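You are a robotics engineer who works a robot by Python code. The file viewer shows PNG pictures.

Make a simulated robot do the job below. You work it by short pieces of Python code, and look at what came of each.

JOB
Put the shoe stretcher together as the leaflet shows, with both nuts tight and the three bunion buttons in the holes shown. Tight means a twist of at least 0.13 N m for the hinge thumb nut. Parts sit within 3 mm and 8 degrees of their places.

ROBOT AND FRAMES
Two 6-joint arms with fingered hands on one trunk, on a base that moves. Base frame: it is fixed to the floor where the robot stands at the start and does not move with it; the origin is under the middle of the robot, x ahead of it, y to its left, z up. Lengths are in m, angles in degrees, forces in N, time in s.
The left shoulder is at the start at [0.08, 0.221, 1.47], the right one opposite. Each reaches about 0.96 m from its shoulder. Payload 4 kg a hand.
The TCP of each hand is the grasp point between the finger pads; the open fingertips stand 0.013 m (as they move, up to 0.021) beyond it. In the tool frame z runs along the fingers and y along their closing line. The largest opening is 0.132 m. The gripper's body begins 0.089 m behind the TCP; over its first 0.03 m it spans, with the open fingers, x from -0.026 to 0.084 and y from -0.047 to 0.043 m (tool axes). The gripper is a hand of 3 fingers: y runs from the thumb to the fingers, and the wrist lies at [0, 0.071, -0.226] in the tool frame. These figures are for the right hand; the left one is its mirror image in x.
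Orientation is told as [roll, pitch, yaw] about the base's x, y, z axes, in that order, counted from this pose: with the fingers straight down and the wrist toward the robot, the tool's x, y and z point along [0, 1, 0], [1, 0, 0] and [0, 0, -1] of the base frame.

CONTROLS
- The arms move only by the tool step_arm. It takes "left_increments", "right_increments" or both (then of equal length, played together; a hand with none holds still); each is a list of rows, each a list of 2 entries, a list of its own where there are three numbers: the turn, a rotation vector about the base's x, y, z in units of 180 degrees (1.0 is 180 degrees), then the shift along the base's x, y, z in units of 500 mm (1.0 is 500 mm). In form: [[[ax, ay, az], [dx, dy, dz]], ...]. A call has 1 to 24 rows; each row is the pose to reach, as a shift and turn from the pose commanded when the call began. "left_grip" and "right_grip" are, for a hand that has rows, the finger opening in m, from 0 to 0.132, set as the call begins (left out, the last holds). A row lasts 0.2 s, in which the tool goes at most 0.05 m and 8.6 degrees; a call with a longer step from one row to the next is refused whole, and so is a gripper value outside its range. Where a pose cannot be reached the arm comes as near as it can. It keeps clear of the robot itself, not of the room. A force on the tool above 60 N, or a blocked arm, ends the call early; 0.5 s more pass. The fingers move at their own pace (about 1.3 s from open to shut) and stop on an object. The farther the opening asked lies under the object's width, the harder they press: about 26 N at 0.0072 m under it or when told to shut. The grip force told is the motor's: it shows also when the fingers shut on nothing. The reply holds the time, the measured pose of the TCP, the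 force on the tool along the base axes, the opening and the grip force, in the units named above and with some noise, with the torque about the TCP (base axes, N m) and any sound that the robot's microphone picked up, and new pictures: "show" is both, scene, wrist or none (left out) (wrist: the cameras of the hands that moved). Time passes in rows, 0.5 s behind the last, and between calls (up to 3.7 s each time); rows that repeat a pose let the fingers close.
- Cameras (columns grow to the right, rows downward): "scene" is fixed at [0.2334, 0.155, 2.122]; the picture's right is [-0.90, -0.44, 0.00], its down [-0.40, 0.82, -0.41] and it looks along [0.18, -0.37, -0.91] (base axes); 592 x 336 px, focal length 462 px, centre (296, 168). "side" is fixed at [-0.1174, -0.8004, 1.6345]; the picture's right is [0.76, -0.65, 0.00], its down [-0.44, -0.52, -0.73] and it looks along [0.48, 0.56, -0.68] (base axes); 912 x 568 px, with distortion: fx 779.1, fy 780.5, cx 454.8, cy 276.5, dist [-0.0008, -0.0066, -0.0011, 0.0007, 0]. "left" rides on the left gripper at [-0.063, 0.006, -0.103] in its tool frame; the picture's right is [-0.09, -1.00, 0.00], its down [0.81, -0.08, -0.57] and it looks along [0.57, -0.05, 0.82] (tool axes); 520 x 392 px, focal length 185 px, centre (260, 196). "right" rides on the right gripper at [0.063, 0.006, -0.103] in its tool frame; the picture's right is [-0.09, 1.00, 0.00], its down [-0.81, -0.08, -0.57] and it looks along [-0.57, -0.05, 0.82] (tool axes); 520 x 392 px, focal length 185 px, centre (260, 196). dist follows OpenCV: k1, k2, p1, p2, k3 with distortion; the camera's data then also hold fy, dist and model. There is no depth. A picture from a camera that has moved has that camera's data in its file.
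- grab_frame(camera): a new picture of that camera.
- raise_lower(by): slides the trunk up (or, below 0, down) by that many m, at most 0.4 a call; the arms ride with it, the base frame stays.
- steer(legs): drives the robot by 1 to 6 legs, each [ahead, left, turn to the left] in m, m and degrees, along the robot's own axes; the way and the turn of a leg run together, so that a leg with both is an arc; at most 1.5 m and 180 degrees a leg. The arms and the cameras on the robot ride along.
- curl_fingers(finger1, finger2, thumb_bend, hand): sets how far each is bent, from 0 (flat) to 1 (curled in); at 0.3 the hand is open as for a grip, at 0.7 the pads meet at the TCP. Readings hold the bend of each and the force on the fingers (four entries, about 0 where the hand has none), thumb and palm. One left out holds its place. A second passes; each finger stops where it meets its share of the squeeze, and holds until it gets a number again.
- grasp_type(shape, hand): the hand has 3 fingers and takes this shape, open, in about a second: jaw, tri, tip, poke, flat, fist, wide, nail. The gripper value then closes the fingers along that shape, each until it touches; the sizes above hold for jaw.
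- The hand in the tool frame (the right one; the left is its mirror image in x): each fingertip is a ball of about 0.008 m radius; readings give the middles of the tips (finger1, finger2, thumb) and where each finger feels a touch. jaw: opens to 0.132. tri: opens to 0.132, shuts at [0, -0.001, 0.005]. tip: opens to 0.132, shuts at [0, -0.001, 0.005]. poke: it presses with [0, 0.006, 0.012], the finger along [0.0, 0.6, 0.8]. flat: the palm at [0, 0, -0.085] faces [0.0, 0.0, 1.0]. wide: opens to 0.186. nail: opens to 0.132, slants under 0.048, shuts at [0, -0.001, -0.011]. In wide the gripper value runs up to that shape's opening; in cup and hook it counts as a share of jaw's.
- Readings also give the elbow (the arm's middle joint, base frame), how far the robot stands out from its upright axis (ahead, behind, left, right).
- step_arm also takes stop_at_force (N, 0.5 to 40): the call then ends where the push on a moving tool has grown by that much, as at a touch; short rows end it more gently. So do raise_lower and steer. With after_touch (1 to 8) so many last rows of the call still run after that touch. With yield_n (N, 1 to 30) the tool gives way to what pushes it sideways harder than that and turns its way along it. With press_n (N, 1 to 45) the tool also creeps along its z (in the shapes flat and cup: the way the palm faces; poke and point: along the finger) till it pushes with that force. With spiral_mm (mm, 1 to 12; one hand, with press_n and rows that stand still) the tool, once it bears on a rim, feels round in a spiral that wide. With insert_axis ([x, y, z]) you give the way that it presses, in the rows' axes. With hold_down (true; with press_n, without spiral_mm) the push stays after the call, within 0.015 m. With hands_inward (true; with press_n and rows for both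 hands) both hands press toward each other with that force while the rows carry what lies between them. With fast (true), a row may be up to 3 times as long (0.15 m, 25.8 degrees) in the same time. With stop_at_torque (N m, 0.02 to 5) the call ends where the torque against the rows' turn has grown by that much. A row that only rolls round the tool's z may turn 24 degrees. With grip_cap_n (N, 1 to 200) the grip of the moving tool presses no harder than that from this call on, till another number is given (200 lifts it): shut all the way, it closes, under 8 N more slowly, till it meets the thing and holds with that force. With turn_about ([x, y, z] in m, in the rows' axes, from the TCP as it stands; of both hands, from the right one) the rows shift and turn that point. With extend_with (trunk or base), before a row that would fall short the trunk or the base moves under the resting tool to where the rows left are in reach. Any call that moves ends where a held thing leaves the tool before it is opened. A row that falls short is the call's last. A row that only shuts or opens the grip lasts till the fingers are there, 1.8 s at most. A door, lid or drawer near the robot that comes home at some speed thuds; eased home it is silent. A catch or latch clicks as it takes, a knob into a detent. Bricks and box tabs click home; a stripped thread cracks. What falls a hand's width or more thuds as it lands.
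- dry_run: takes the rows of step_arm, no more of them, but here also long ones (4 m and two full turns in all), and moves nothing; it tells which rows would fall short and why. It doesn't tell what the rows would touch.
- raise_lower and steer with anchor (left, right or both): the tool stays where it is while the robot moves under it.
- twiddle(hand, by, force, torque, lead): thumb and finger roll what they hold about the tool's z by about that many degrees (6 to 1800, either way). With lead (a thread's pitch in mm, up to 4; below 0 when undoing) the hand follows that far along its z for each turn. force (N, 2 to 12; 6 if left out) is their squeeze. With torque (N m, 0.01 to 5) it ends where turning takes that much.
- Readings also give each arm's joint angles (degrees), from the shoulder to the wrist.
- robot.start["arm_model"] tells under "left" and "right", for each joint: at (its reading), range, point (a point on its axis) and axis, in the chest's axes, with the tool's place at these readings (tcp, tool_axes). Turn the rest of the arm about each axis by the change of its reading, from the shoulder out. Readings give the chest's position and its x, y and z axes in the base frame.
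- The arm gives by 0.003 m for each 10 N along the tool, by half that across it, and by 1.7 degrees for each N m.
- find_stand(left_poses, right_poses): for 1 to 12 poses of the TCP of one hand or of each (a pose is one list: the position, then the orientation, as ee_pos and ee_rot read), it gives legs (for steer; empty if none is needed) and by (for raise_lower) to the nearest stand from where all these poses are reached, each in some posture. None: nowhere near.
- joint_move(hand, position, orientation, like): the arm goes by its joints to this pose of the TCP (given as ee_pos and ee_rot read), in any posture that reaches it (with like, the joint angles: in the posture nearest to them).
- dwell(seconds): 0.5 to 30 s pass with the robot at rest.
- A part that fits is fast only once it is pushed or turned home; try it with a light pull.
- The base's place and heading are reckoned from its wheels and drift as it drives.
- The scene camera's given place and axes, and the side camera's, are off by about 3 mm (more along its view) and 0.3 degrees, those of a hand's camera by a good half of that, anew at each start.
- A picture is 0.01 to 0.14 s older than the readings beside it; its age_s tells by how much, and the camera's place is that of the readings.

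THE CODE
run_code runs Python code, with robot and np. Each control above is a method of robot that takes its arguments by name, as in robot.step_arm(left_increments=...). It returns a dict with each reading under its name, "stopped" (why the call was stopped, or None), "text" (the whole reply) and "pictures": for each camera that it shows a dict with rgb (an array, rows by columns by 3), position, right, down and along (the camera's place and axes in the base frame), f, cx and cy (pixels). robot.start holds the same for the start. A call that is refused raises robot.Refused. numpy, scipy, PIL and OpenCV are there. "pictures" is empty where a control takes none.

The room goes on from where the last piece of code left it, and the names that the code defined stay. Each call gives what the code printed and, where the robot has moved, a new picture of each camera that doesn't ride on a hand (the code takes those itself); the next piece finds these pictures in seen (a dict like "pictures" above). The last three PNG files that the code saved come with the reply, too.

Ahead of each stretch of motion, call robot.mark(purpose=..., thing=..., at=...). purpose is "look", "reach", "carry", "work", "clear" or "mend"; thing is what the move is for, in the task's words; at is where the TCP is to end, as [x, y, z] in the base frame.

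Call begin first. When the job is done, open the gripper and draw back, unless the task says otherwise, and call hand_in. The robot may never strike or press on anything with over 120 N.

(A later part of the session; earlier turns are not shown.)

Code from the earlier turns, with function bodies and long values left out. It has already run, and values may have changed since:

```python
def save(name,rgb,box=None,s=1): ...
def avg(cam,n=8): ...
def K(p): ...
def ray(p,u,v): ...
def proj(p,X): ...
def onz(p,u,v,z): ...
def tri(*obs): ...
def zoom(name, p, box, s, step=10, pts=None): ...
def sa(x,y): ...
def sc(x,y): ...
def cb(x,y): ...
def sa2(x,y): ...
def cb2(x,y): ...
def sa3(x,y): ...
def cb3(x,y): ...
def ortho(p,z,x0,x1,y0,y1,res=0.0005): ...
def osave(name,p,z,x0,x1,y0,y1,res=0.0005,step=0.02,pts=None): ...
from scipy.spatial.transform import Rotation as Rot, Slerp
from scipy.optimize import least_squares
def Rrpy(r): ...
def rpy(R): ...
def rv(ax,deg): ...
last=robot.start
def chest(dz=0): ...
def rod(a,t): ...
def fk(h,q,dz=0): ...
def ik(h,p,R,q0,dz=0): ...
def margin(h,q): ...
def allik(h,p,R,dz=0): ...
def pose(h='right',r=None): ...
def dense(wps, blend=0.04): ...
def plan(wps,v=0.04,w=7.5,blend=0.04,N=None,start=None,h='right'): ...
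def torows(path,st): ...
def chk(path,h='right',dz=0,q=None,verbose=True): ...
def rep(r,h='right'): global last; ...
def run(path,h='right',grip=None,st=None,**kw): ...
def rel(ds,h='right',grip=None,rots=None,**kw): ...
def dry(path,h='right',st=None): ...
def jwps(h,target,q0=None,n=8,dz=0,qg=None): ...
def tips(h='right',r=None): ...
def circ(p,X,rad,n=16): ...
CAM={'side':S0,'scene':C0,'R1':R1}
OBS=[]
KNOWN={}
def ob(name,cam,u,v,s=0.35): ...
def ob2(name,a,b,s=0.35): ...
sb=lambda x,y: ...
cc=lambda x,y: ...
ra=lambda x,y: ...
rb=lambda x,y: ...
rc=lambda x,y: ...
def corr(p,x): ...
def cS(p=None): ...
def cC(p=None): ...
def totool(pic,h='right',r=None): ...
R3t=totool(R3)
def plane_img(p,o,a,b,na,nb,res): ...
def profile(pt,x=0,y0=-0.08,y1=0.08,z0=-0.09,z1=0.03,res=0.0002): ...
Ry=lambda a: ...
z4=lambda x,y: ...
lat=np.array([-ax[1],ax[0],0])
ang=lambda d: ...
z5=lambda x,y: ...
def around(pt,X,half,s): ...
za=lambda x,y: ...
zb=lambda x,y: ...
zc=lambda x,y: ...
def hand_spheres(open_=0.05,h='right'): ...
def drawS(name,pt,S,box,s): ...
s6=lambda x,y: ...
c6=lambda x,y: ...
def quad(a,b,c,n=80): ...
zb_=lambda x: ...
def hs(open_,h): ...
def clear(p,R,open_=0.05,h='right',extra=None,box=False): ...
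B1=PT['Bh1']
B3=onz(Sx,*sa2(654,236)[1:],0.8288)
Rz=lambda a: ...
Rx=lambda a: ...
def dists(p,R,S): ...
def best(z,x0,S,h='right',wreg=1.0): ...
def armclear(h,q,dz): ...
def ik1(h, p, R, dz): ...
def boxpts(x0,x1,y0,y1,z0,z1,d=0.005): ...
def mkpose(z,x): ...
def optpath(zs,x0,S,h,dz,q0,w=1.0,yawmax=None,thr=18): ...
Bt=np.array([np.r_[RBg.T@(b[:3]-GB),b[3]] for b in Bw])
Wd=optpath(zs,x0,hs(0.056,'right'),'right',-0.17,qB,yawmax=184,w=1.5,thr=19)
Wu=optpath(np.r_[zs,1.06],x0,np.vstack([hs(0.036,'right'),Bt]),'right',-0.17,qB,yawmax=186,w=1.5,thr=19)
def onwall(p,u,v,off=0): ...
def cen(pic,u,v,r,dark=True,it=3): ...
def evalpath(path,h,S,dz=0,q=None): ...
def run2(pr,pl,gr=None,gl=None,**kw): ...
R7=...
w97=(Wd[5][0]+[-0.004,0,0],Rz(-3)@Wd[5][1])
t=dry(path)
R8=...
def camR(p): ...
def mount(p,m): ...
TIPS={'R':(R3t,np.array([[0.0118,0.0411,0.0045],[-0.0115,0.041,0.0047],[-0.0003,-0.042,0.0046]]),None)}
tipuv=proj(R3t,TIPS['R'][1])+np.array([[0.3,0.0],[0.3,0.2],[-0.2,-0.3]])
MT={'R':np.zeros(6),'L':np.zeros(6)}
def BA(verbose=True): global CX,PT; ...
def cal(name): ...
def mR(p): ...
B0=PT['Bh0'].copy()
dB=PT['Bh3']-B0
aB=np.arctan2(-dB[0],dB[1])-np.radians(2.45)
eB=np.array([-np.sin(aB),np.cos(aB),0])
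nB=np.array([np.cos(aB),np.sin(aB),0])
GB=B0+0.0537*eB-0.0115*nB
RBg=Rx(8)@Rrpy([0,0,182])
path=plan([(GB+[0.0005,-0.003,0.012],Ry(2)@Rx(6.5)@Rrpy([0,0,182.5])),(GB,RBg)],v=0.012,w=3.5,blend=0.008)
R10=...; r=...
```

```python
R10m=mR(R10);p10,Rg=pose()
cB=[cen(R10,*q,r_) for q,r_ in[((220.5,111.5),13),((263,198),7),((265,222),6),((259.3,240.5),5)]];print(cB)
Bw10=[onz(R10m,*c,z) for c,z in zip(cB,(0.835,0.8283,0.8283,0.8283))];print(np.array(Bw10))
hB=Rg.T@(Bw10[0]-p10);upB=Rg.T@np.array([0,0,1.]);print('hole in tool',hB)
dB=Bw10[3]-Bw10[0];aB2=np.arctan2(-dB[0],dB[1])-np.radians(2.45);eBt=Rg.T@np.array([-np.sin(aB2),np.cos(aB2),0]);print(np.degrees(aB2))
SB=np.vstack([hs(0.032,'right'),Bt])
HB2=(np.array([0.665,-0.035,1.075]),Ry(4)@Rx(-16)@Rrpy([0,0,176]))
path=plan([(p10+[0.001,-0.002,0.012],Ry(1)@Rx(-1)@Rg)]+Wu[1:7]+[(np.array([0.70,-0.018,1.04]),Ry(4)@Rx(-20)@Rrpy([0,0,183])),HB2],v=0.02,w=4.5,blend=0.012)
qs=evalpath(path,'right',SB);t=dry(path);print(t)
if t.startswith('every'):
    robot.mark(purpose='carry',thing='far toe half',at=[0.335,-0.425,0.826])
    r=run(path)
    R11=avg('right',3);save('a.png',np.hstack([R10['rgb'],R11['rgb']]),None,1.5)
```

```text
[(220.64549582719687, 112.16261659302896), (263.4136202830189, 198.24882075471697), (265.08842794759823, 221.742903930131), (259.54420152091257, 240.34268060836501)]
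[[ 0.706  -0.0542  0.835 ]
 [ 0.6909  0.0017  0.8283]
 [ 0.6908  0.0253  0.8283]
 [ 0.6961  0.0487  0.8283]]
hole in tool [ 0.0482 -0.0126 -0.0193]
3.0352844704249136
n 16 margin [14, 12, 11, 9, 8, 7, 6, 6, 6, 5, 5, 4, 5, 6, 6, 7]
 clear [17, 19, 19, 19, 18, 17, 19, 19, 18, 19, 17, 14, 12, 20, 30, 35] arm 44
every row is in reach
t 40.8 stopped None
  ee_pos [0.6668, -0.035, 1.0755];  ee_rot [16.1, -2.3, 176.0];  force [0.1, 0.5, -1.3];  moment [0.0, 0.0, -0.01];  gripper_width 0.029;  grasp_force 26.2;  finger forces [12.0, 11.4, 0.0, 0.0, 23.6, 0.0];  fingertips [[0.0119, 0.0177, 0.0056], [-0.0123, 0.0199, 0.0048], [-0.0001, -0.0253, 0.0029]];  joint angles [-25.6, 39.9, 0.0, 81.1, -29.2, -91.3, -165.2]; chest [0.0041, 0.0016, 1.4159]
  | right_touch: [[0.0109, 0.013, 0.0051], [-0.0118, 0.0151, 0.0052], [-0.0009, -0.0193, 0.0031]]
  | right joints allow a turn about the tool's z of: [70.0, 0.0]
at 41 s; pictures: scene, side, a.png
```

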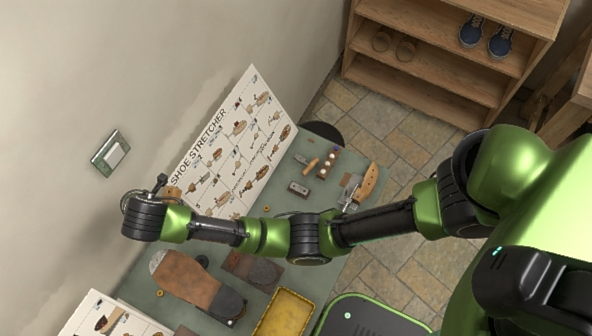

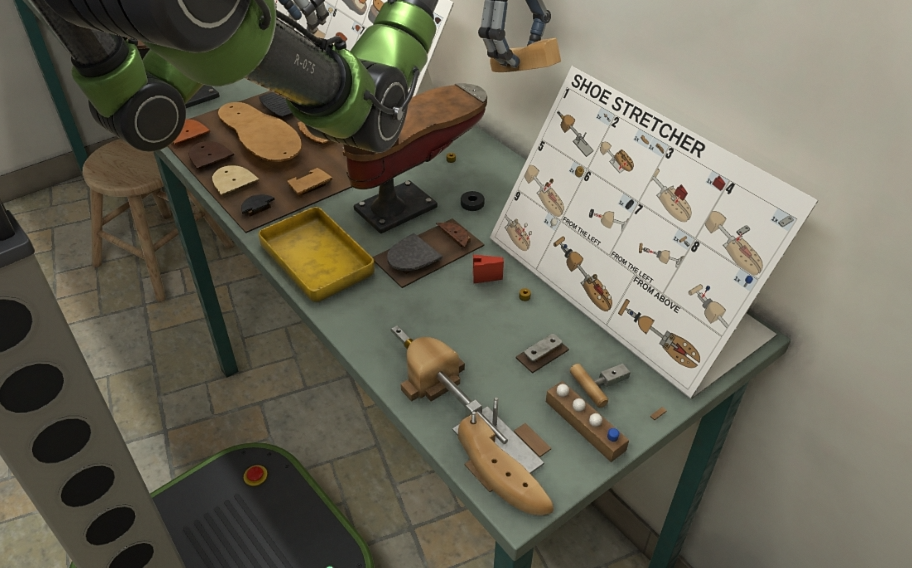

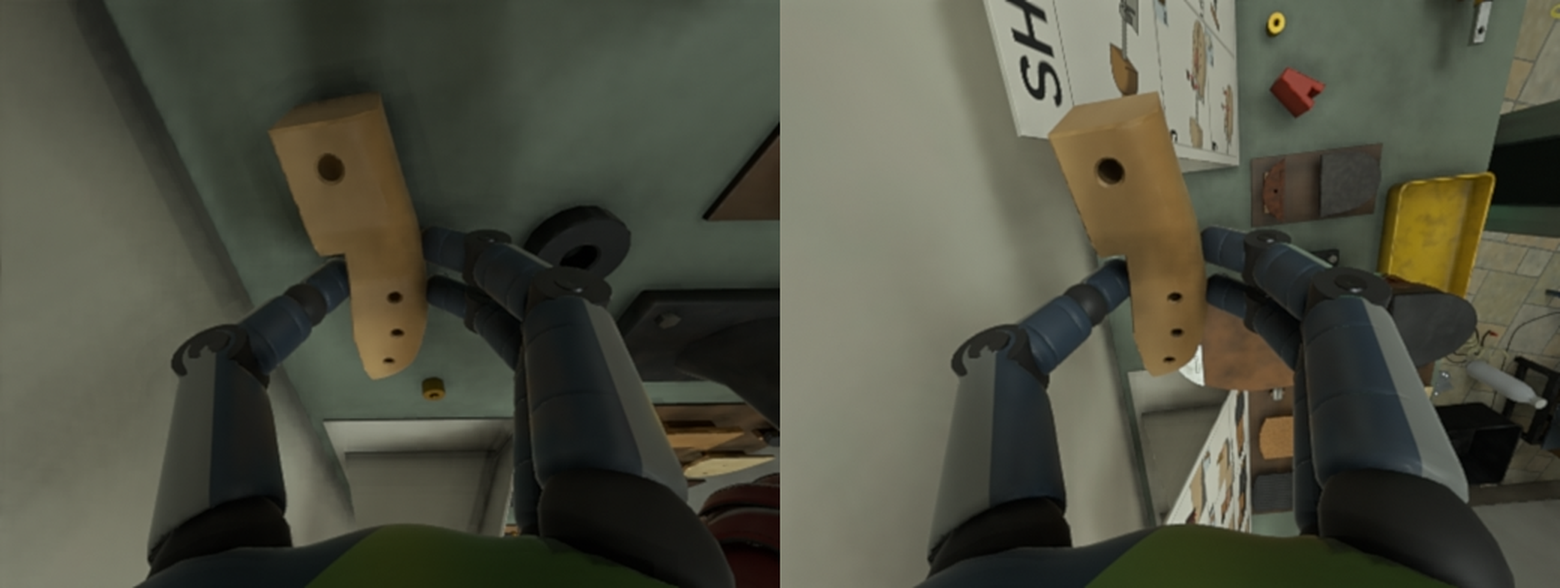

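```python
# half model: s along the length, t toward the middle line, z from the bottom
HM=np.array([[0,0,0.0335],[0.0568,-0.0124,0.0265],[0.0807,-0.0111,0.0265],[0.1043,-0.0045,0.0265]])
def halfpts(side): return np.c_[HM[:,0],HM[:,1]*side,HM[:,2]]   # part frame x=s,z=up,y=z cross x ; far half: middle line lies at -y
def fitpart(M,views,x0R,x0p,prior=(0.003,3)):
    def f(x):
        R=Rot.from_rotvec(x[3:]).as_matrix()@x0R;X=M@R.T+x0p+x[:3]
        res=[x[:3]/prior[0],np.degrees(x[3:])/prior[1]]
        for cam,idx,uv,s in views: res.append(((np.atleast_2d(proj(cam,X[idx]))-np.array(uv))/s).ravel())
        return np.concatenate(res)
    s=least_squares(f,np.zeros(6),x_scale=1e-3);return x0p+s.x[:3],Rot.from_rotvec(s.x[3:]).as_matrix()@x0R,s.fun
RBt0=np.c_[eBt,np.cross(upB,eBt),upB];pBt0=hB-0.0335*upB
R11t=mR(totool(R11))
MB=halfpts(-1)
pa,Ra,e=fitpart(MB,[(R11t,[0,1,2,3],cB,0.3)],RBt0,pBt0);print('at grasp',pa,np.degrees(Rot.from_matrix(Ra@RBt0.T).as_rotvec()),e[6:].round(1))
c11=[cen(R11,*q,r_) for q,r_ in zip(cB,(13,7,6,5))];print(c11)
pb,Rb,e=fitpart(MB,[(R11t,[0,1,2,3],c11,0.3)],RBt0,pBt0);print('now',pb,np.degrees(Rot.from_matrix(Rb@RBt0.T).as_rotvec()),e[6:].round(1))
dRb=Rb@Ra.T;print('change',np.degrees(Rot.from_matrix(dRb).as_rotvec()),(pb-pa)*1e3)
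RBt=dRb@RBt0;pBt=pBt0+pb-pa
def headR(deg): a=np.radians(deg);e=np.array([np.sin(a),-np.cos(a),0]);return np.c_[e,np.cross([0,0,1],e),[0,0,1]]
FH=-2.65
Rpl=headR(FH+5.5)@RBt.T;studF=np.array([0.3211,-0.3712,0.858])
Hp=np.r_[studF[:2],0.866]-Rpl@pBt;print(Hp,rpy(Rpl))
r=rep(robot.raise_lower(by=0.17,anchor='right'))
path=plan([([0.52,-0.14,1.04],Rx(-4)@Rrpy([0,0,125])),([0.38,-0.36,0.94],Ry(-4)@Rrpy([0,0,45])),(Hp+[0.003,0.002,0.018],Ry(-2)@Rz(6)@Rpl),(Hp,Rpl)],w=8.2,blend=0.05)
qs=evalpath(path,'right',SB);print(dry(path[:24]))
```

```text
at grasp [ 0.0526 -0.0109  0.0139] [-0.4366  0.3699  0.0581] [-0.2  0.2  1.  -0.6 -0.4 -0.  -0.4  0.4]
[(220.55585392051557, 113.8188104189044), (263.5, 197.8976897689769), (264.86737089201876, 221.41901408450704), (259.640625, 239.56066176470588)]
now [ 0.0521 -0.0112  0.0143] [-0.3876  0.7991 -0.1086] [-0.1  0.1  0.3  0.1  0.2 -0.6 -0.4  0.4]
change [ 0.0482  0.4285 -0.1685] [-0.4345 -0.2982  0.4437]
[ 0.3355 -0.4205  0.8878] [-8.3287  0.0285  1.7547]
t 44.1 stopped None
  ee_pos [0.6666, -0.0338, 1.0742];  ee_rot [16.3, -2.4, 176.0];  force [1.2, 0.6, -1.0];  moment [-0.01, 0.03, -0.01];  gripper_width 0.0295;  grasp_force 25.6;  finger forces [11.8, 12.2, 0.1, 0.0, 24.2, 0.0];  fingertips [[0.0119, 0.0177, 0.0056], [-0.0119, 0.0195, 0.0053], [-0.0001, -0.0253, 0.0029]];  joint angles [-25.6, 33.6, 0.0, 63.1, -31.2, -70.4, -152.9]; chest [0.0053, 0.0013, 1.5832]
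  | right_touch: [[0.0112, 0.0118, 0.0045], [-0.012, 0.0133, 0.0052], [-0.0006, -0.0187, 0.0035]]
n 24 margin [23, 29, 35, 33, 29, 26, 23, 21, 18, 16, 15, 13, 12, 11, 10, 10, 9, 8, 7, 6, 5, 4, 4, 3]
 clear [42, 50, 59, 63, 62, 69, 78, 86, 92, 98, 104, 111, 120, 129, 139, 150, 161, 172, 182, 191, 197, 199, 198, 195] arm 121
every row is in reach
at 44 s; pictures: scene, side
```

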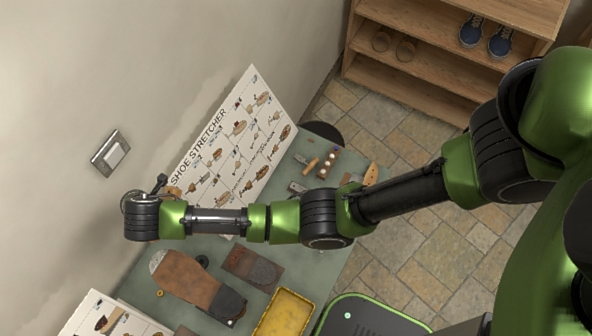

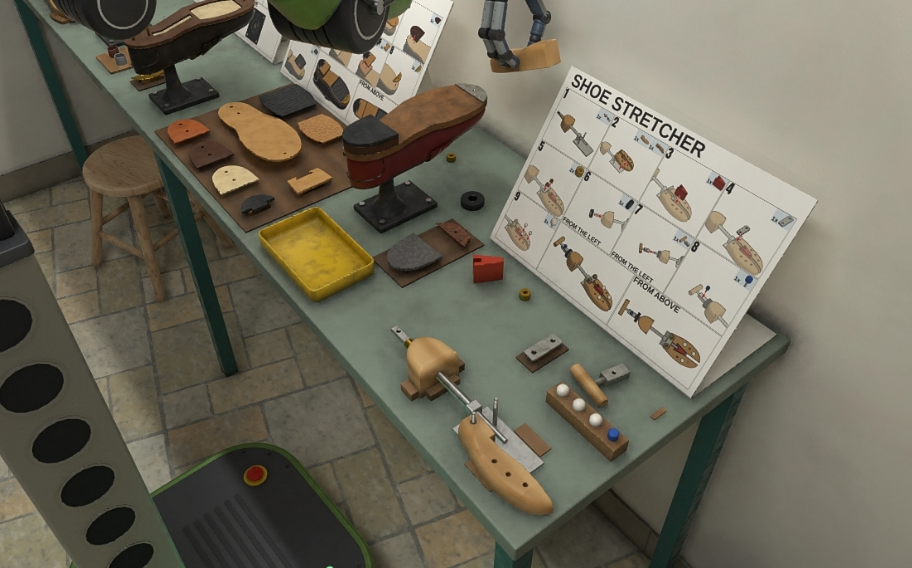

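```python
r=run(path)
R12=avg('right',5);r12=last;S12=avg('side',5)
p,R=pose()
XB=(MB@RBt.T+pBt)@R.T+p
zoom('a.png',R12,(130,0,400,260),5,10,pts=proj(mR(R12),list(XB)+[PT['studN'],PT['studF'],PT['An1'],PT['An2'],PT['An3'],PT['post']]))
zoom('b.png',S12,(440,350,600,500),8,10,pts=proj(cS(),list(XB)+[PT['studN'],PT['studF']]))
```

```text
t 50.2 stopped None
  ee_pos [0.3357, -0.4215, 0.8872];  ee_rot [-8.7, 0.2, 2.0];  force [0.7, -0.1, -0.9];  moment [-0.06, 0.02, 0.0];  gripper_width 0.0295;  grasp_force 26.1;  finger forces [11.8, 12.1, 0.0, 0.0, 24.1, 0.1];  fingertips [[0.0122, 0.0167, 0.0053], [-0.0119, 0.0195, 0.0053], [-0.0001, -0.0253, 0.0029]];  joint angles [26.8, -0.8, 0.0, 80.8, -26.2, -111.5, -28.3]; chest [0.0031, 0.0006, 1.5849]
  | right_touch: [[0.012, 0.0123, 0.005], [-0.0127, 0.0137, 0.0048], [-0.001, -0.019, 0.0024]]
  | right joints allow a turn about the tool's z of: [20.0, -140.0]
at 50 s; pictures: scene, side, a.png, b.png
```

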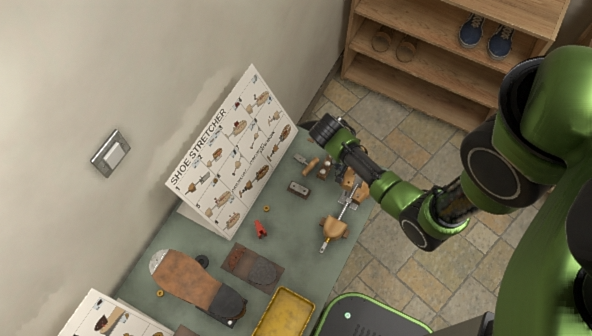

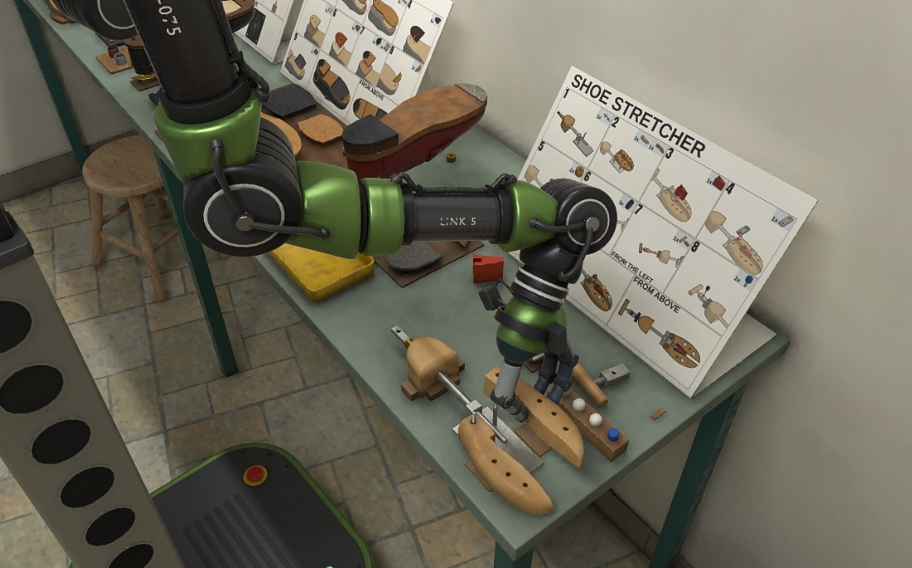

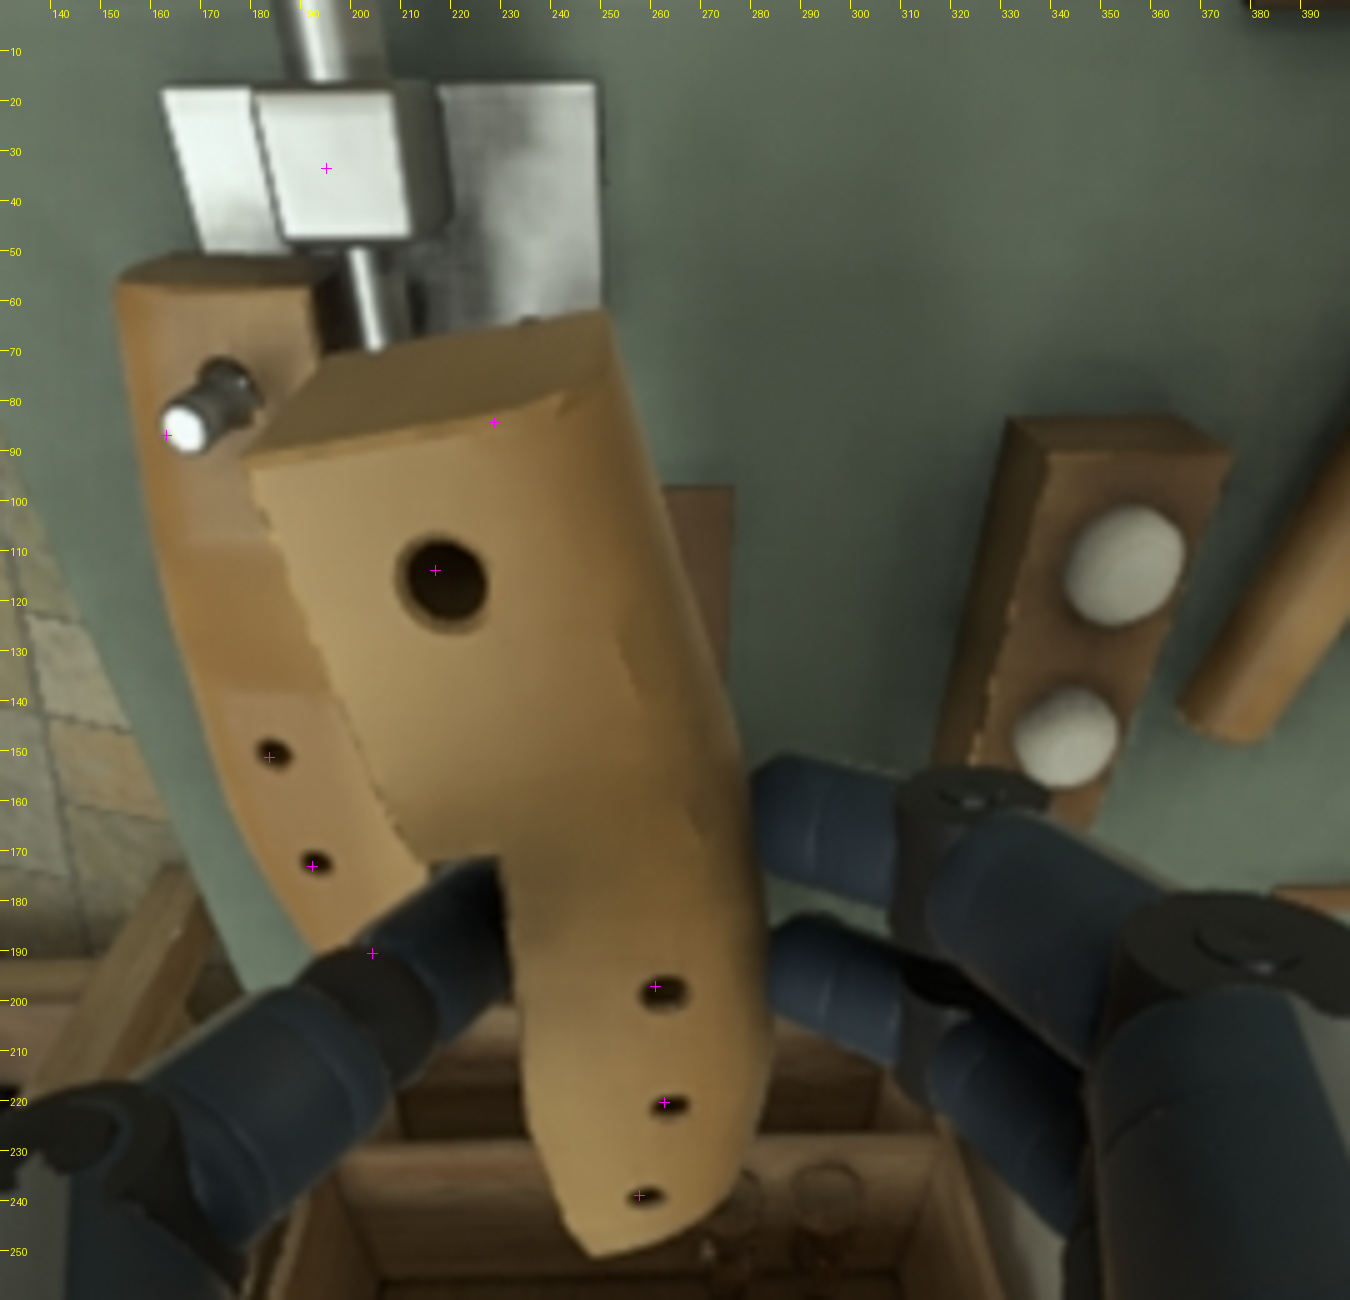

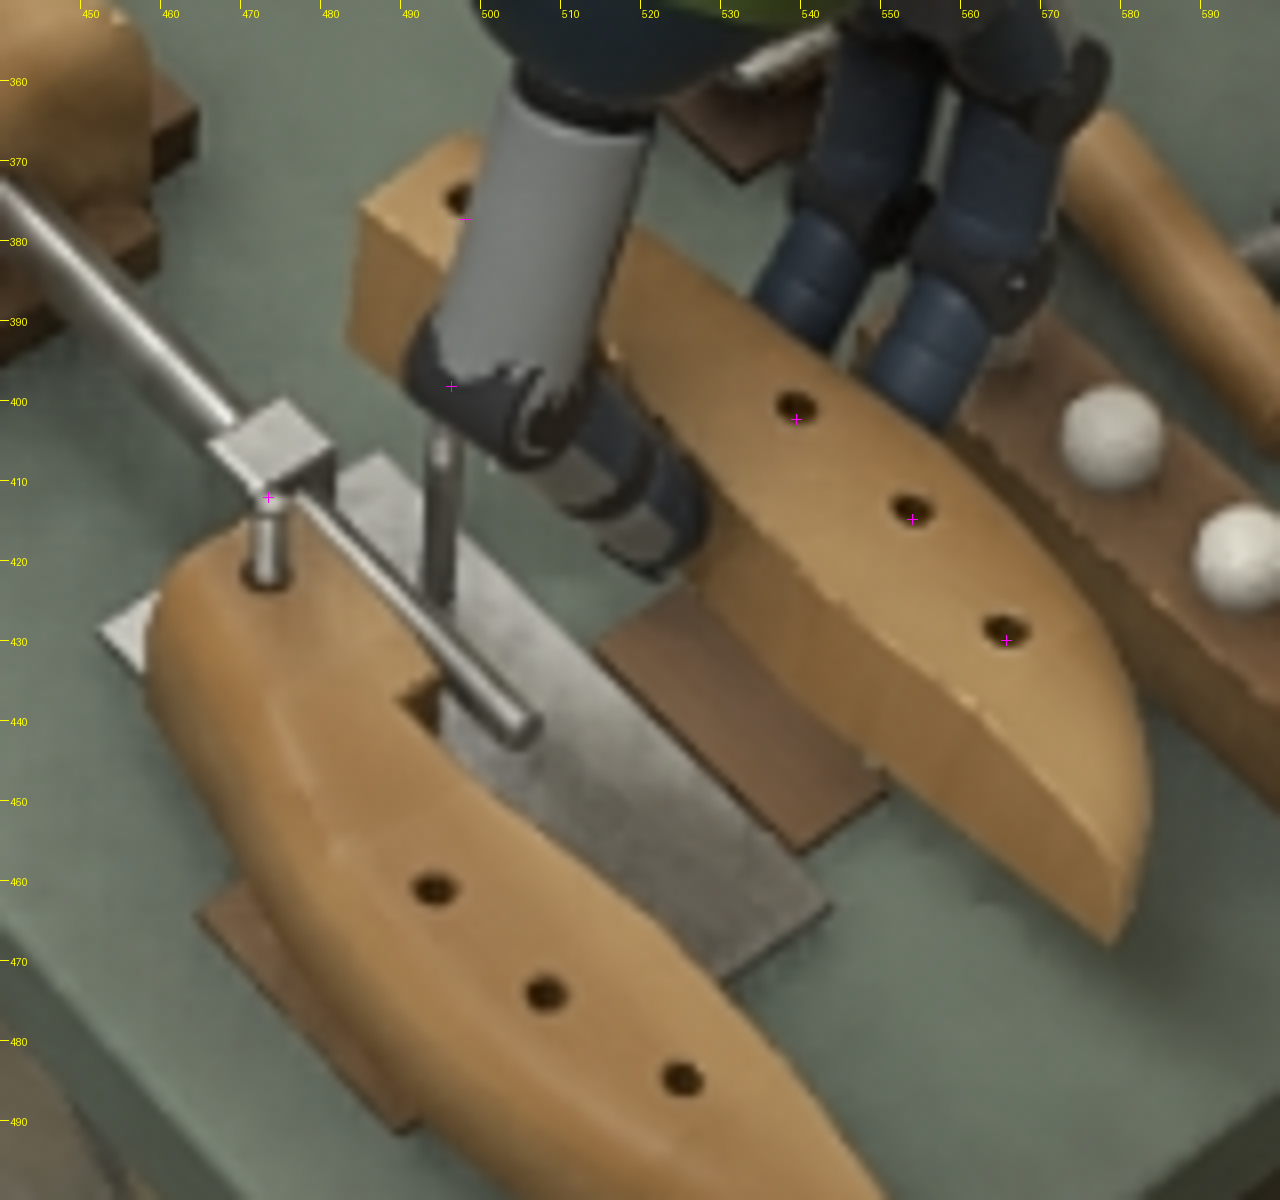

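```python
CAM['R12']=R12
z12=lambda x,y:(130+x/5,y/5)
for n,q,r_,dk in[('studN',z12(184,429),7,False),('An1',z12(273,753),6,True),('An2',z12(316,863),5,True)]:
    c=cen(R12,*q,r_,dk);print(n,c);ob(n,'R12',*c,0.4)
ob('post','R12',*z12(335,166),0.5);ob('b1','R12',*z12(1125,565),0.5);ob('b2','R12',*z12(1066,738),0.5);ob('tapeF1','R12',*z12(734,486),0.5);ob('pl_fh','R12',*z12(596,85),0.6)
BA()
for n in('studN','studF','post','An1'):print(n,PT[n])
print(np.linalg.norm((PT['studF']-PT['studN'])[:2]))
c12=[cen(R12,*q,r_) for q,r_ in zip([z12(443,582),z12(664,993),z12(670,1105),z12(646,1197)],(14,7,6,5))];print(c12)
s12=[cen(S12,440+x/8,350+y/8,4.2) for x,y in[(796,409),(911,510),(1005,631)]];print(s12)
pw,Rw,e=fitpart(MB,[(cal('R12'),[0,1,2,3],c12,0.4),(cS(),[1,2,3],s12,0.3)],R@RBt,p+R@pBt,prior=(0.002,1.0))
print('hole bottom',pw,'up',Rw[:,2],'heading',ang(Rw[:,0]),e[6:].round(1))
sF=PT['studN']+0.036*lat;sF2=PT['studF'];print(sF,sF2,'err',(sF-pw)[:2]*1e3,(sF2-pw)[:2]*1e3)
```

```text
studN (166.74510113780025, 86.05072692793932)
An1 (184.88876651982378, 150.7202643171806)
An2 (193.37652905198777, 172.6005351681957)
rms 0.46833526013105625 mount {'R': (array([-0.1, -0. ,  1.3]), array([-0.03, -0.04, -0.08])), 'L': (array([ 0., -0.,  0.]), array([ 0., -0.,  0.]))}
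side [ 2.   0.7 -2.7] [-0.16 -0.12  0.14] | scene [-0.6 -1.6 -0.5] [-0.15 -0.04  0.1 ] | R1 [-0.1 -0.4 -0.5] [-0.03  0.03  0.09] | R4 [-0.  -0.5  0.4] [-0.   -0.01 -0.  ] | R5 [ 0.1  0.3 -1. ] [0.01 0.05 0.02] | R6 [-0.5  0.3 -0.5] [ 0.01  0.11 -0.03] | R7 [-0.2 -0.1 -0.2] [-0.02  0.05 -0.05] | R8 [0.4 0.7 0.4] [ 0.05 -0.    0.01] | R12 [-0.6  0.   1. ] [-0.04  0.01 -0.08] | 
studN [ 0.285  -0.3696  0.8575]
studF [ 0.3219 -0.371   0.8562]
post [ 0.304  -0.3488  0.8358]
An1 [ 0.2693 -0.4257  0.8318]
0.03690905410044404
[(218.90895953757226, 116.25367840252234), (262.86486928104574, 198.506045751634), (264.184811827957, 221.26747311827958), (259.310667752443, 239.38558631921825)]
[(539.5635593220339, 400.9311440677966), (554.0820815450644, 413.762339055794), (565.7022200772201, 428.87210424710423)]
hole bottom [ 0.3213 -0.3718  0.8687] up [ 0.0079 -0.0117  0.9999] heading 2.9990977591457586 [-0.2 -0.6 -0.3 -0.2  0.2  0.1 -0.7  0.1  0.8  0.1  0.6 -0.5  0.8  0.5]
[ 0.321  -0.3712  0.8575] [ 0.3219 -0.371   0.8562] err [-0.3421  0.6061] [0.5755 0.7859]
at 50 s; pictures: none, as the robot has not moved
```

```python
c=np.array([0.0001,0.0007,0])
ds=[c+[0,0,-z] for z in (0.004,0.008,0.011,0.014,0.019,0.027,0.037,0.047,0.054,0.059,0.062,0.065)]
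r=rel(ds,rots=[[-0.3,-0.2,0]]*len(ds),turn_about=(R@pBt).tolist(),stop_at_force=4)
R13=avg('right',3);S13=avg('side',3);zoom('a.png',R13,(60,0,420,280),4,20);zoom('b.png',S13,(440,380,600,530),8,10)
```

```text
t 52.6 stopped stopped in row 8 (right hand): the force on the tool changed by as much as was asked; the commanded pose now lies on the row's line, as far along as the tool got
  ee_pos [0.3348, -0.4222, 0.8581];  ee_rot [-8.6, 0.1, 1.9];  force [1.9, -0.2, 0.8];  moment [0.03, 0.03, -0.06];  gripper_width 0.03;  grasp_force 26.2;  finger forces [13.4, 11.9, 0.0, 0.0, 24.6, 0.1];  fingertips [[0.0122, 0.0167, 0.0053], [-0.0125, 0.0185, 0.0044], [-0.0003, -0.0257, 0.003]];  joint angles [26.9, 0.9, 0.0, 73.6, -25.3, -106.6, -25.9]; chest [0.0035, 0.0004, 1.5849]
  | right_touch: [[0.0109, 0.0121, 0.0046], [-0.0122, 0.0132, 0.0057], [-0.001, -0.0201, 0.0035]]
  | right joints allow a turn about the tool's z of: [200.0, -140.0]
  | stopped in row 8 (right hand): the force on the tool changed by as much as was asked; the commanded pose now lies on the row's line, as far along as the tool got
at 53 s; pictures: scene, side, a.png, b.png
```

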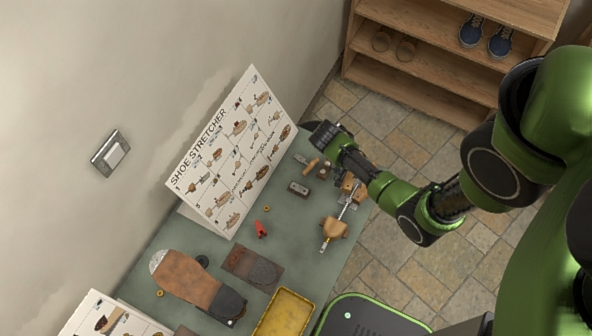

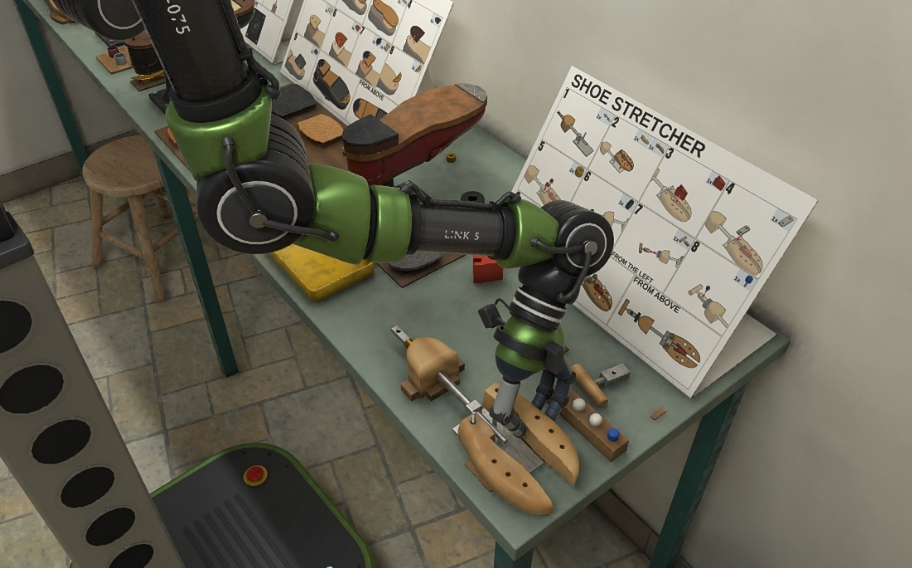

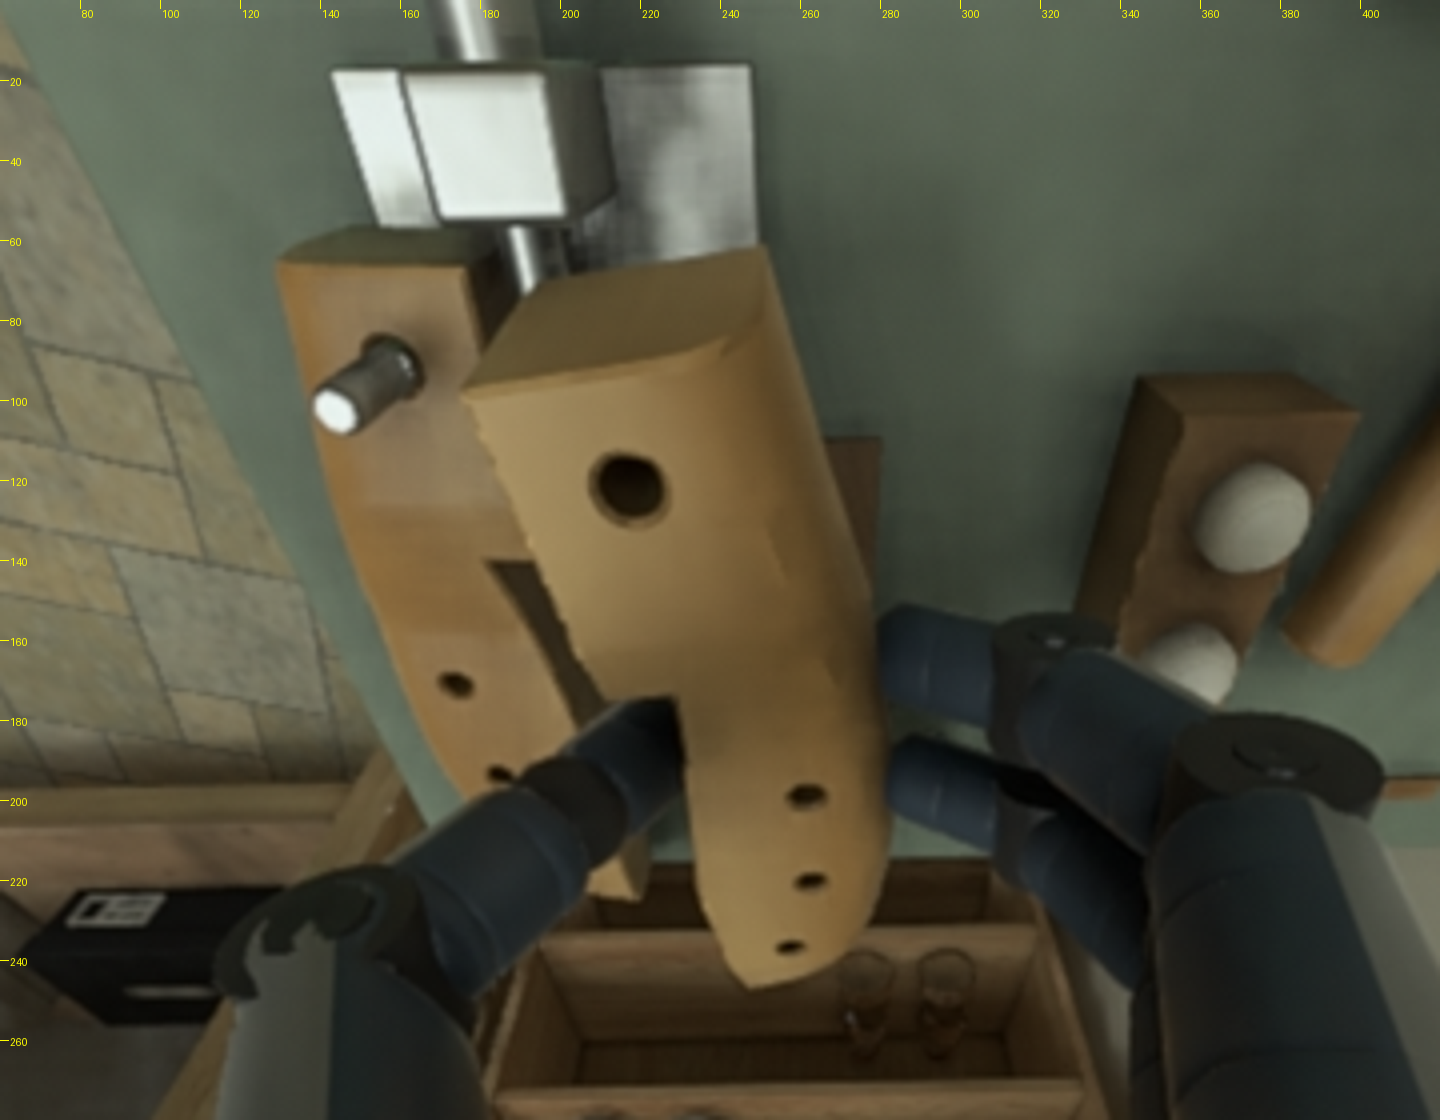

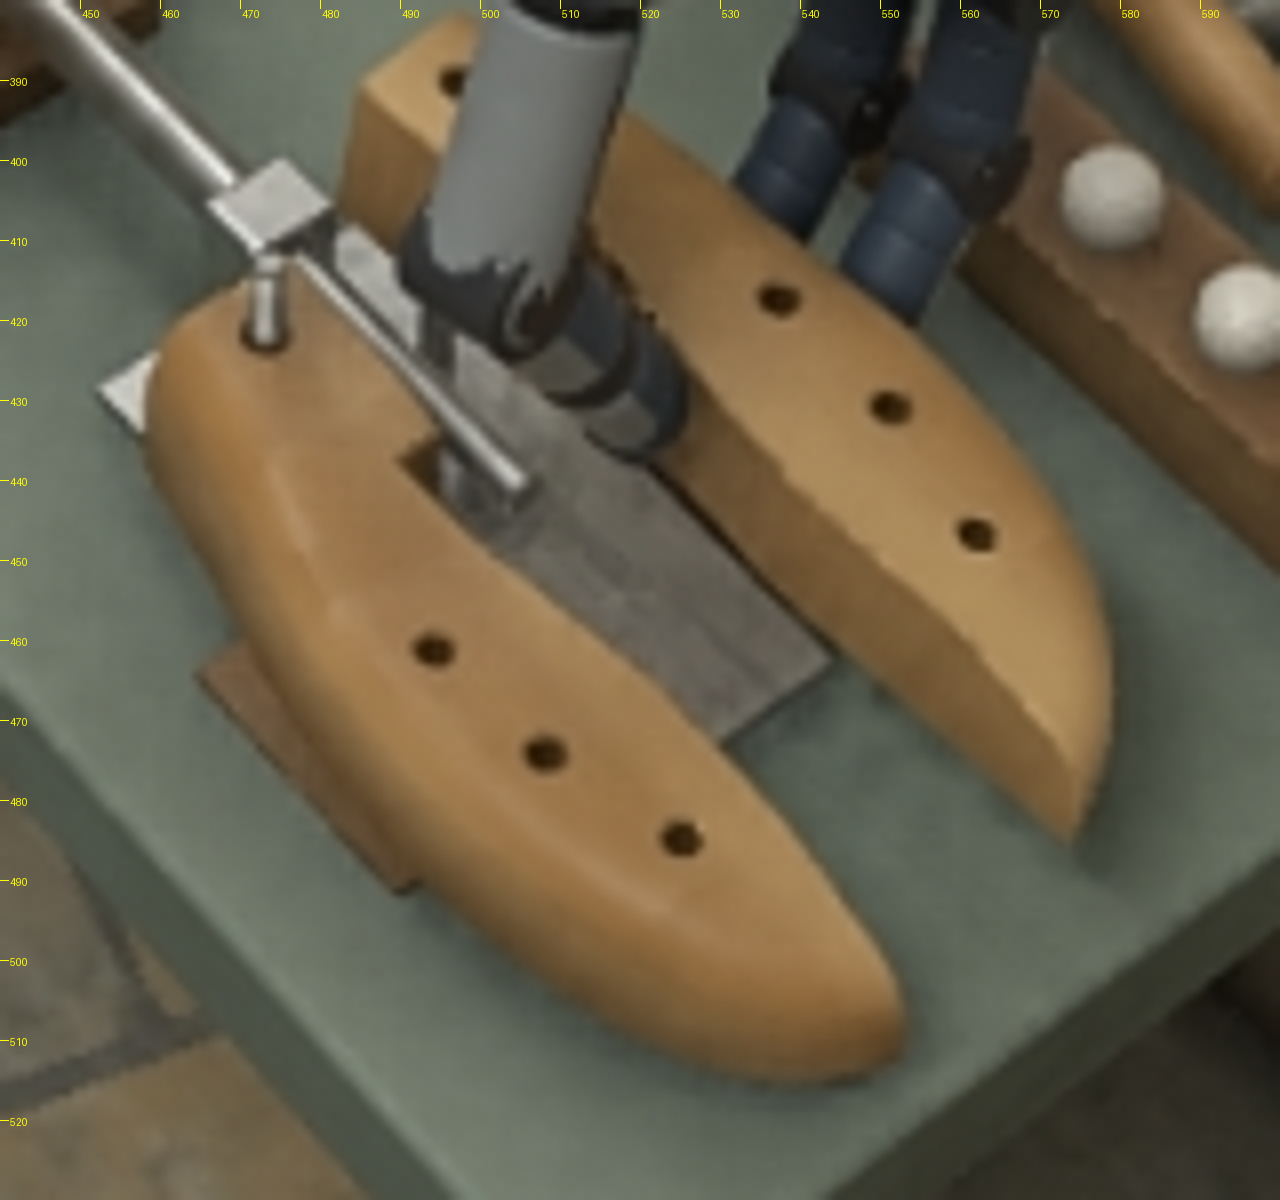

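```python
r13=last;CAM['R13']=R13
z13=lambda x,y:(60+x/4,y/4)
for n,q,r_,dk in[('studN',z13(335,411),8,False),('An1',z13(456,685),7,True),('b1',z13(1253,517),19,False)]:
    c=cen(R13,*q,r_,dk);print(n,c);ob(n,'R13',*c,0.4)
ob('post','R13',*z13(488,147),0.6);ob('tapeF1','R13',*z13(882,437),0.5);ob('pl_fh','R13',*z13(751,67),0.6)
BA(False);print(CX['R13'][:3]*1e3)
c13=[cen(R13,*q,r_) for q,r_ in zip([z13(629,488),z13(806,796),z13(811,881),z13(790,947)],(14,7,6,5))];print(c13)
s13=[cen(S13,440+x/8,380+y/8,4.2) for x,y in[(778,299),(890,408),(977,535)]];print(s13)
p,R=pose()
pw2,Rw2,e=fitpart(MB,[(cal('R13'),[0,1,2,3],c13,0.4),(cS(),[1,2,3],s13,0.3)],R@RBt,p+R@pBt,prior=(0.003,3.0))
print('hole bottom',pw2,'up',Rw2[:,2],'heading',ang(Rw2[:,0]),e[6:].round(1))
osave('a.png',cal('R13'),0.8275,0.27,0.35,-0.41,-0.33,0.00008,0.005)
osave('b.png',cal('R6'),0.8275,0.26,0.34,-0.43,-0.33,0.00008,0.005)
```

```text
studN (143.75285291631445, 103.03349535080304)
An1 (174.19967532467533, 171.16964285714286)
b1 (376.12925969447707, 130.52372209165688)
[ 0.1446 -0.0328 -0.8353]
[(217.22930634347603, 121.7870036101083), (261.722551342812, 198.8382701421801), (262.79748603351953, 220.3191340782123), (257.63443396226415, 236.8495283018868)]
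[(537.3938492063492, 417.49305555555554), (551.3494094488188, 431.01377952755905), (562.0752164502164, 446.8511904761905)]
hole bottom [ 0.3198 -0.3705  0.8424] up [ 0.0312 -0.0784  0.9964] heading 2.5210427406596905 [-0.  -0.5  0.1  0.7  0.7 -0.   0.4  0.4 -0.4  0.2 -0.8  0.   0.3  1. ]
at 53 s; pictures: a.png, b.png
```

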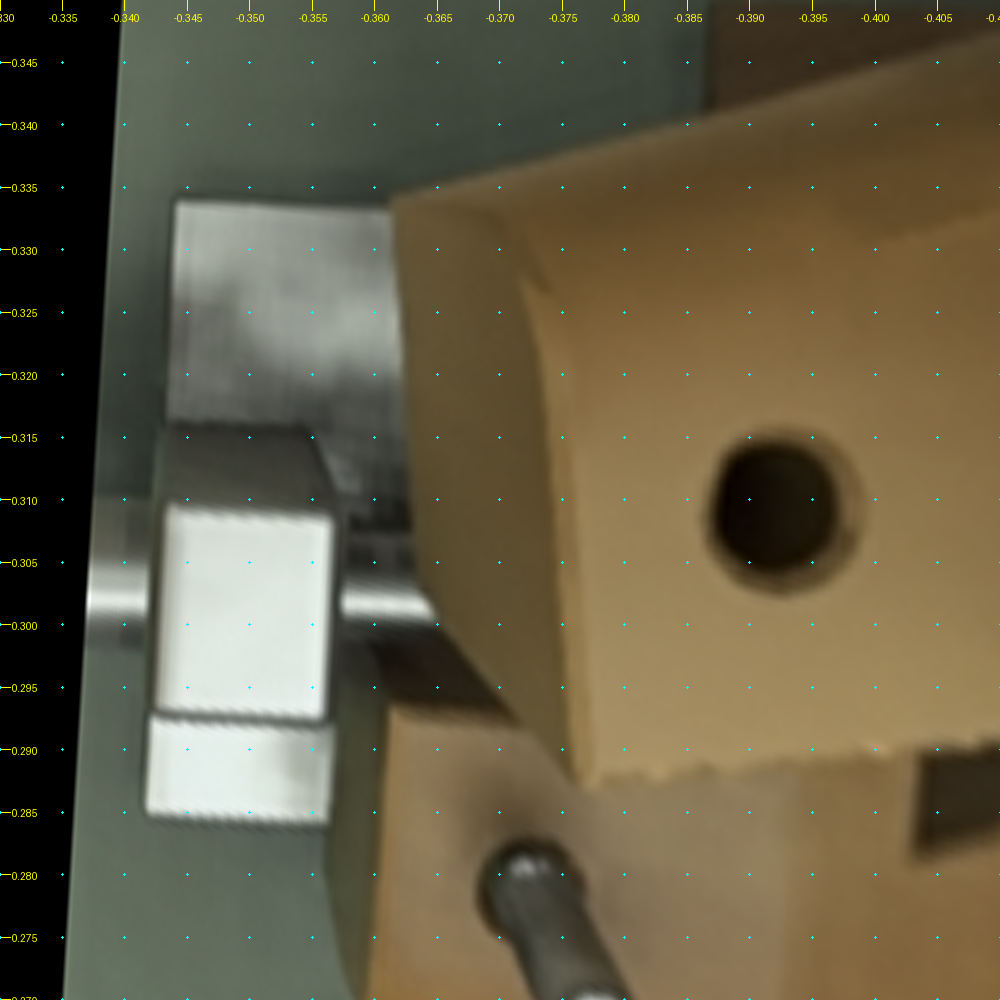

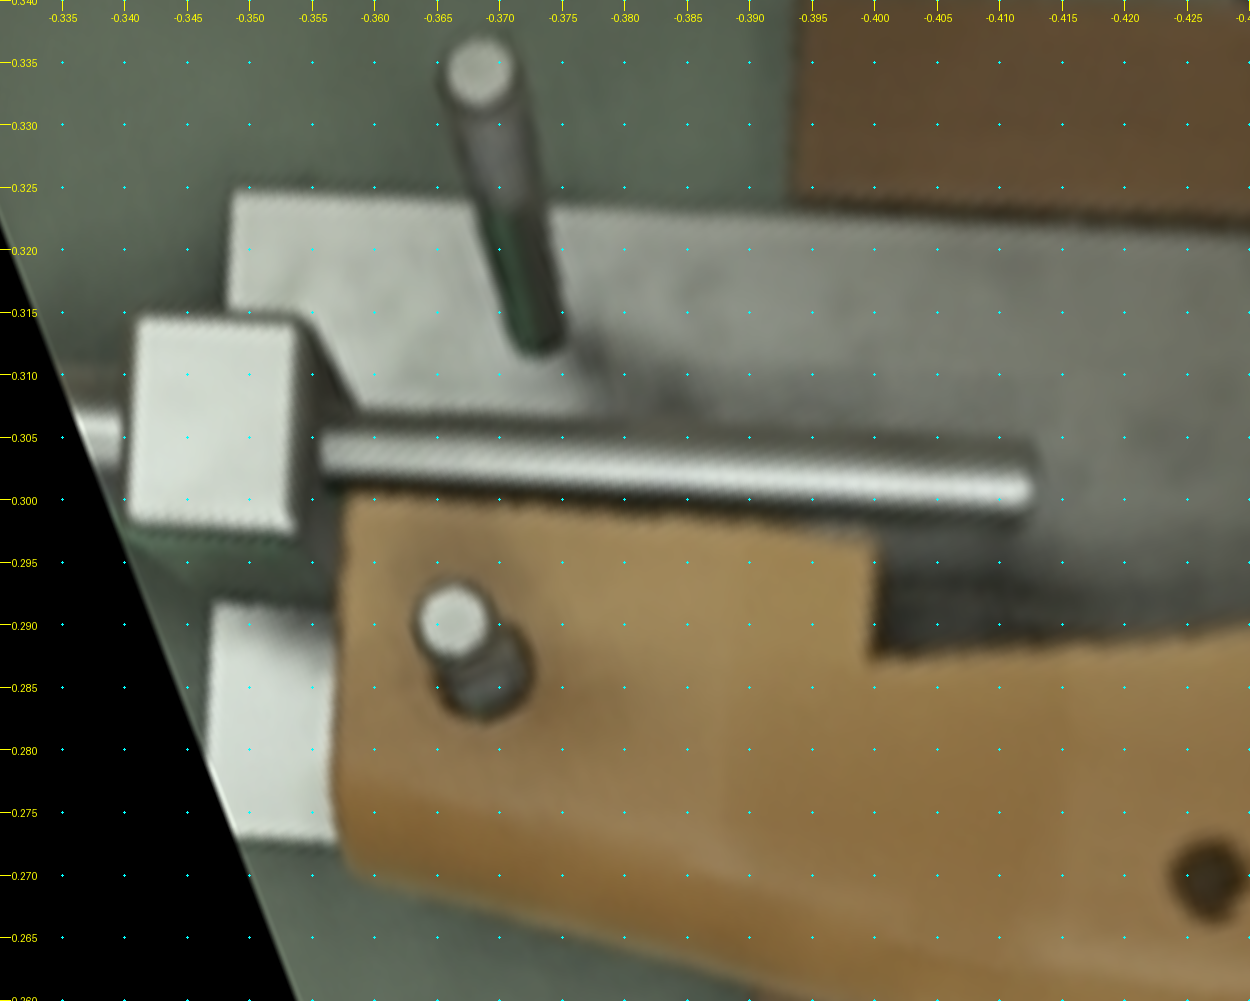

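```python
Tp=(tips()-pw2)@Rw2;print('tips in the part frame (s,y,z)',Tp)
fix=np.degrees(np.cross(Rw2[:,2],[0,0,1]))*np.array([1.05,0.8,1]);print(fix)
piv=pw2+0.008*Rw2[:,2]-p
c=np.array([0.0008,0,0])
zs_=(0,0,0.003,0.008,0.014,0.020,0.026,0.030,0.033,0.036,0.039)
ds=[c*min(1,(i+1)/2)+[0,0,-z] for i,z in enumerate(zs_)];rots=[fix*min(1,(i+1)/2) for i in range(len(ds))]
Rf=Rot.from_rotvec(np.radians(fix)).as_matrix()
thumb=np.array([[0,-0.0257,0.003],[0,-0.031,-0.007],[0,-0.036,-0.016]])@R.T-piv;thumb=thumb@Rf.T+p+piv+c+[0,0,-0.0374]
rodend=np.array([0.3013,-0.4128,0.8275]);print('thumb axis at the seat',thumb,'from rod end',thumb-rodend)
robot.mark(purpose='mend',thing='far toe half',at=[0.335,-0.423,0.826])
r=rel(ds,rots=rots,turn_about=piv.tolist(),stop_at_force=3.5)
R14=avg('right',3);S14=avg('side',3);zoom('a.png',R14,(60,0,420,280),4,20);zoom('b.png',S14,(440,380,600,530),8,10)
```

```text
tips in the part frame (s,y,z) [[ 0.0404  0.0292  0.0126]
 [ 0.0642  0.0306  0.0192]
 [ 0.0516 -0.0134  0.0166]]
[-4.7178 -1.4313  0.    ]
thumb axis at the seat [[ 0.3098 -0.4229  0.8218]
 [ 0.3042 -0.4208  0.8314]
 [ 0.2989 -0.4189  0.8401]] from rod end [[ 0.0085 -0.0101 -0.0057]
 [ 0.0029 -0.008   0.0039]
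 [-0.0024 -0.0061  0.0126]]
t 55.7 stopped stopped in row 11 (right hand): the force on the tool changed by as much as was asked; the commanded pose now lies on the row's line, as far along as the tool got
  ee_pos [0.3362, -0.4206, 0.825];  ee_rot [-13.2, -1.1, 1.9];  force [0.6, -0.5, 0.5];  moment [0.04, 0.05, 0.0];  gripper_width 0.0295;  grasp_force 26.2;  finger forces [12.8, 11.7, 0.0, 0.0, 26.4, 0.0];  fingertips [[0.0122, 0.0167, 0.0053], [-0.0125, 0.0185, 0.0044], [0.0, -0.0255, 0.0036]];  joint angles [24.4, 1.3, 0.0, 66.7, -26.2, -99.3, -18.3]; chest [0.0035, 0.0003, 1.5849]
  | right_touch: [[0.011, 0.0119, 0.0054], [-0.0119, 0.0125, 0.0052], [0.0006, -0.021, 0.0029]]
  | right joints allow a turn about the tool's z of: [190.0, -140.0]
  | stopped in row 11 (right hand): the force on the tool changed by as much as was asked; the commanded pose now lies on the row's line, as far along as the tool got
at 56 s; pictures: scene, side, a.png, b.png
```

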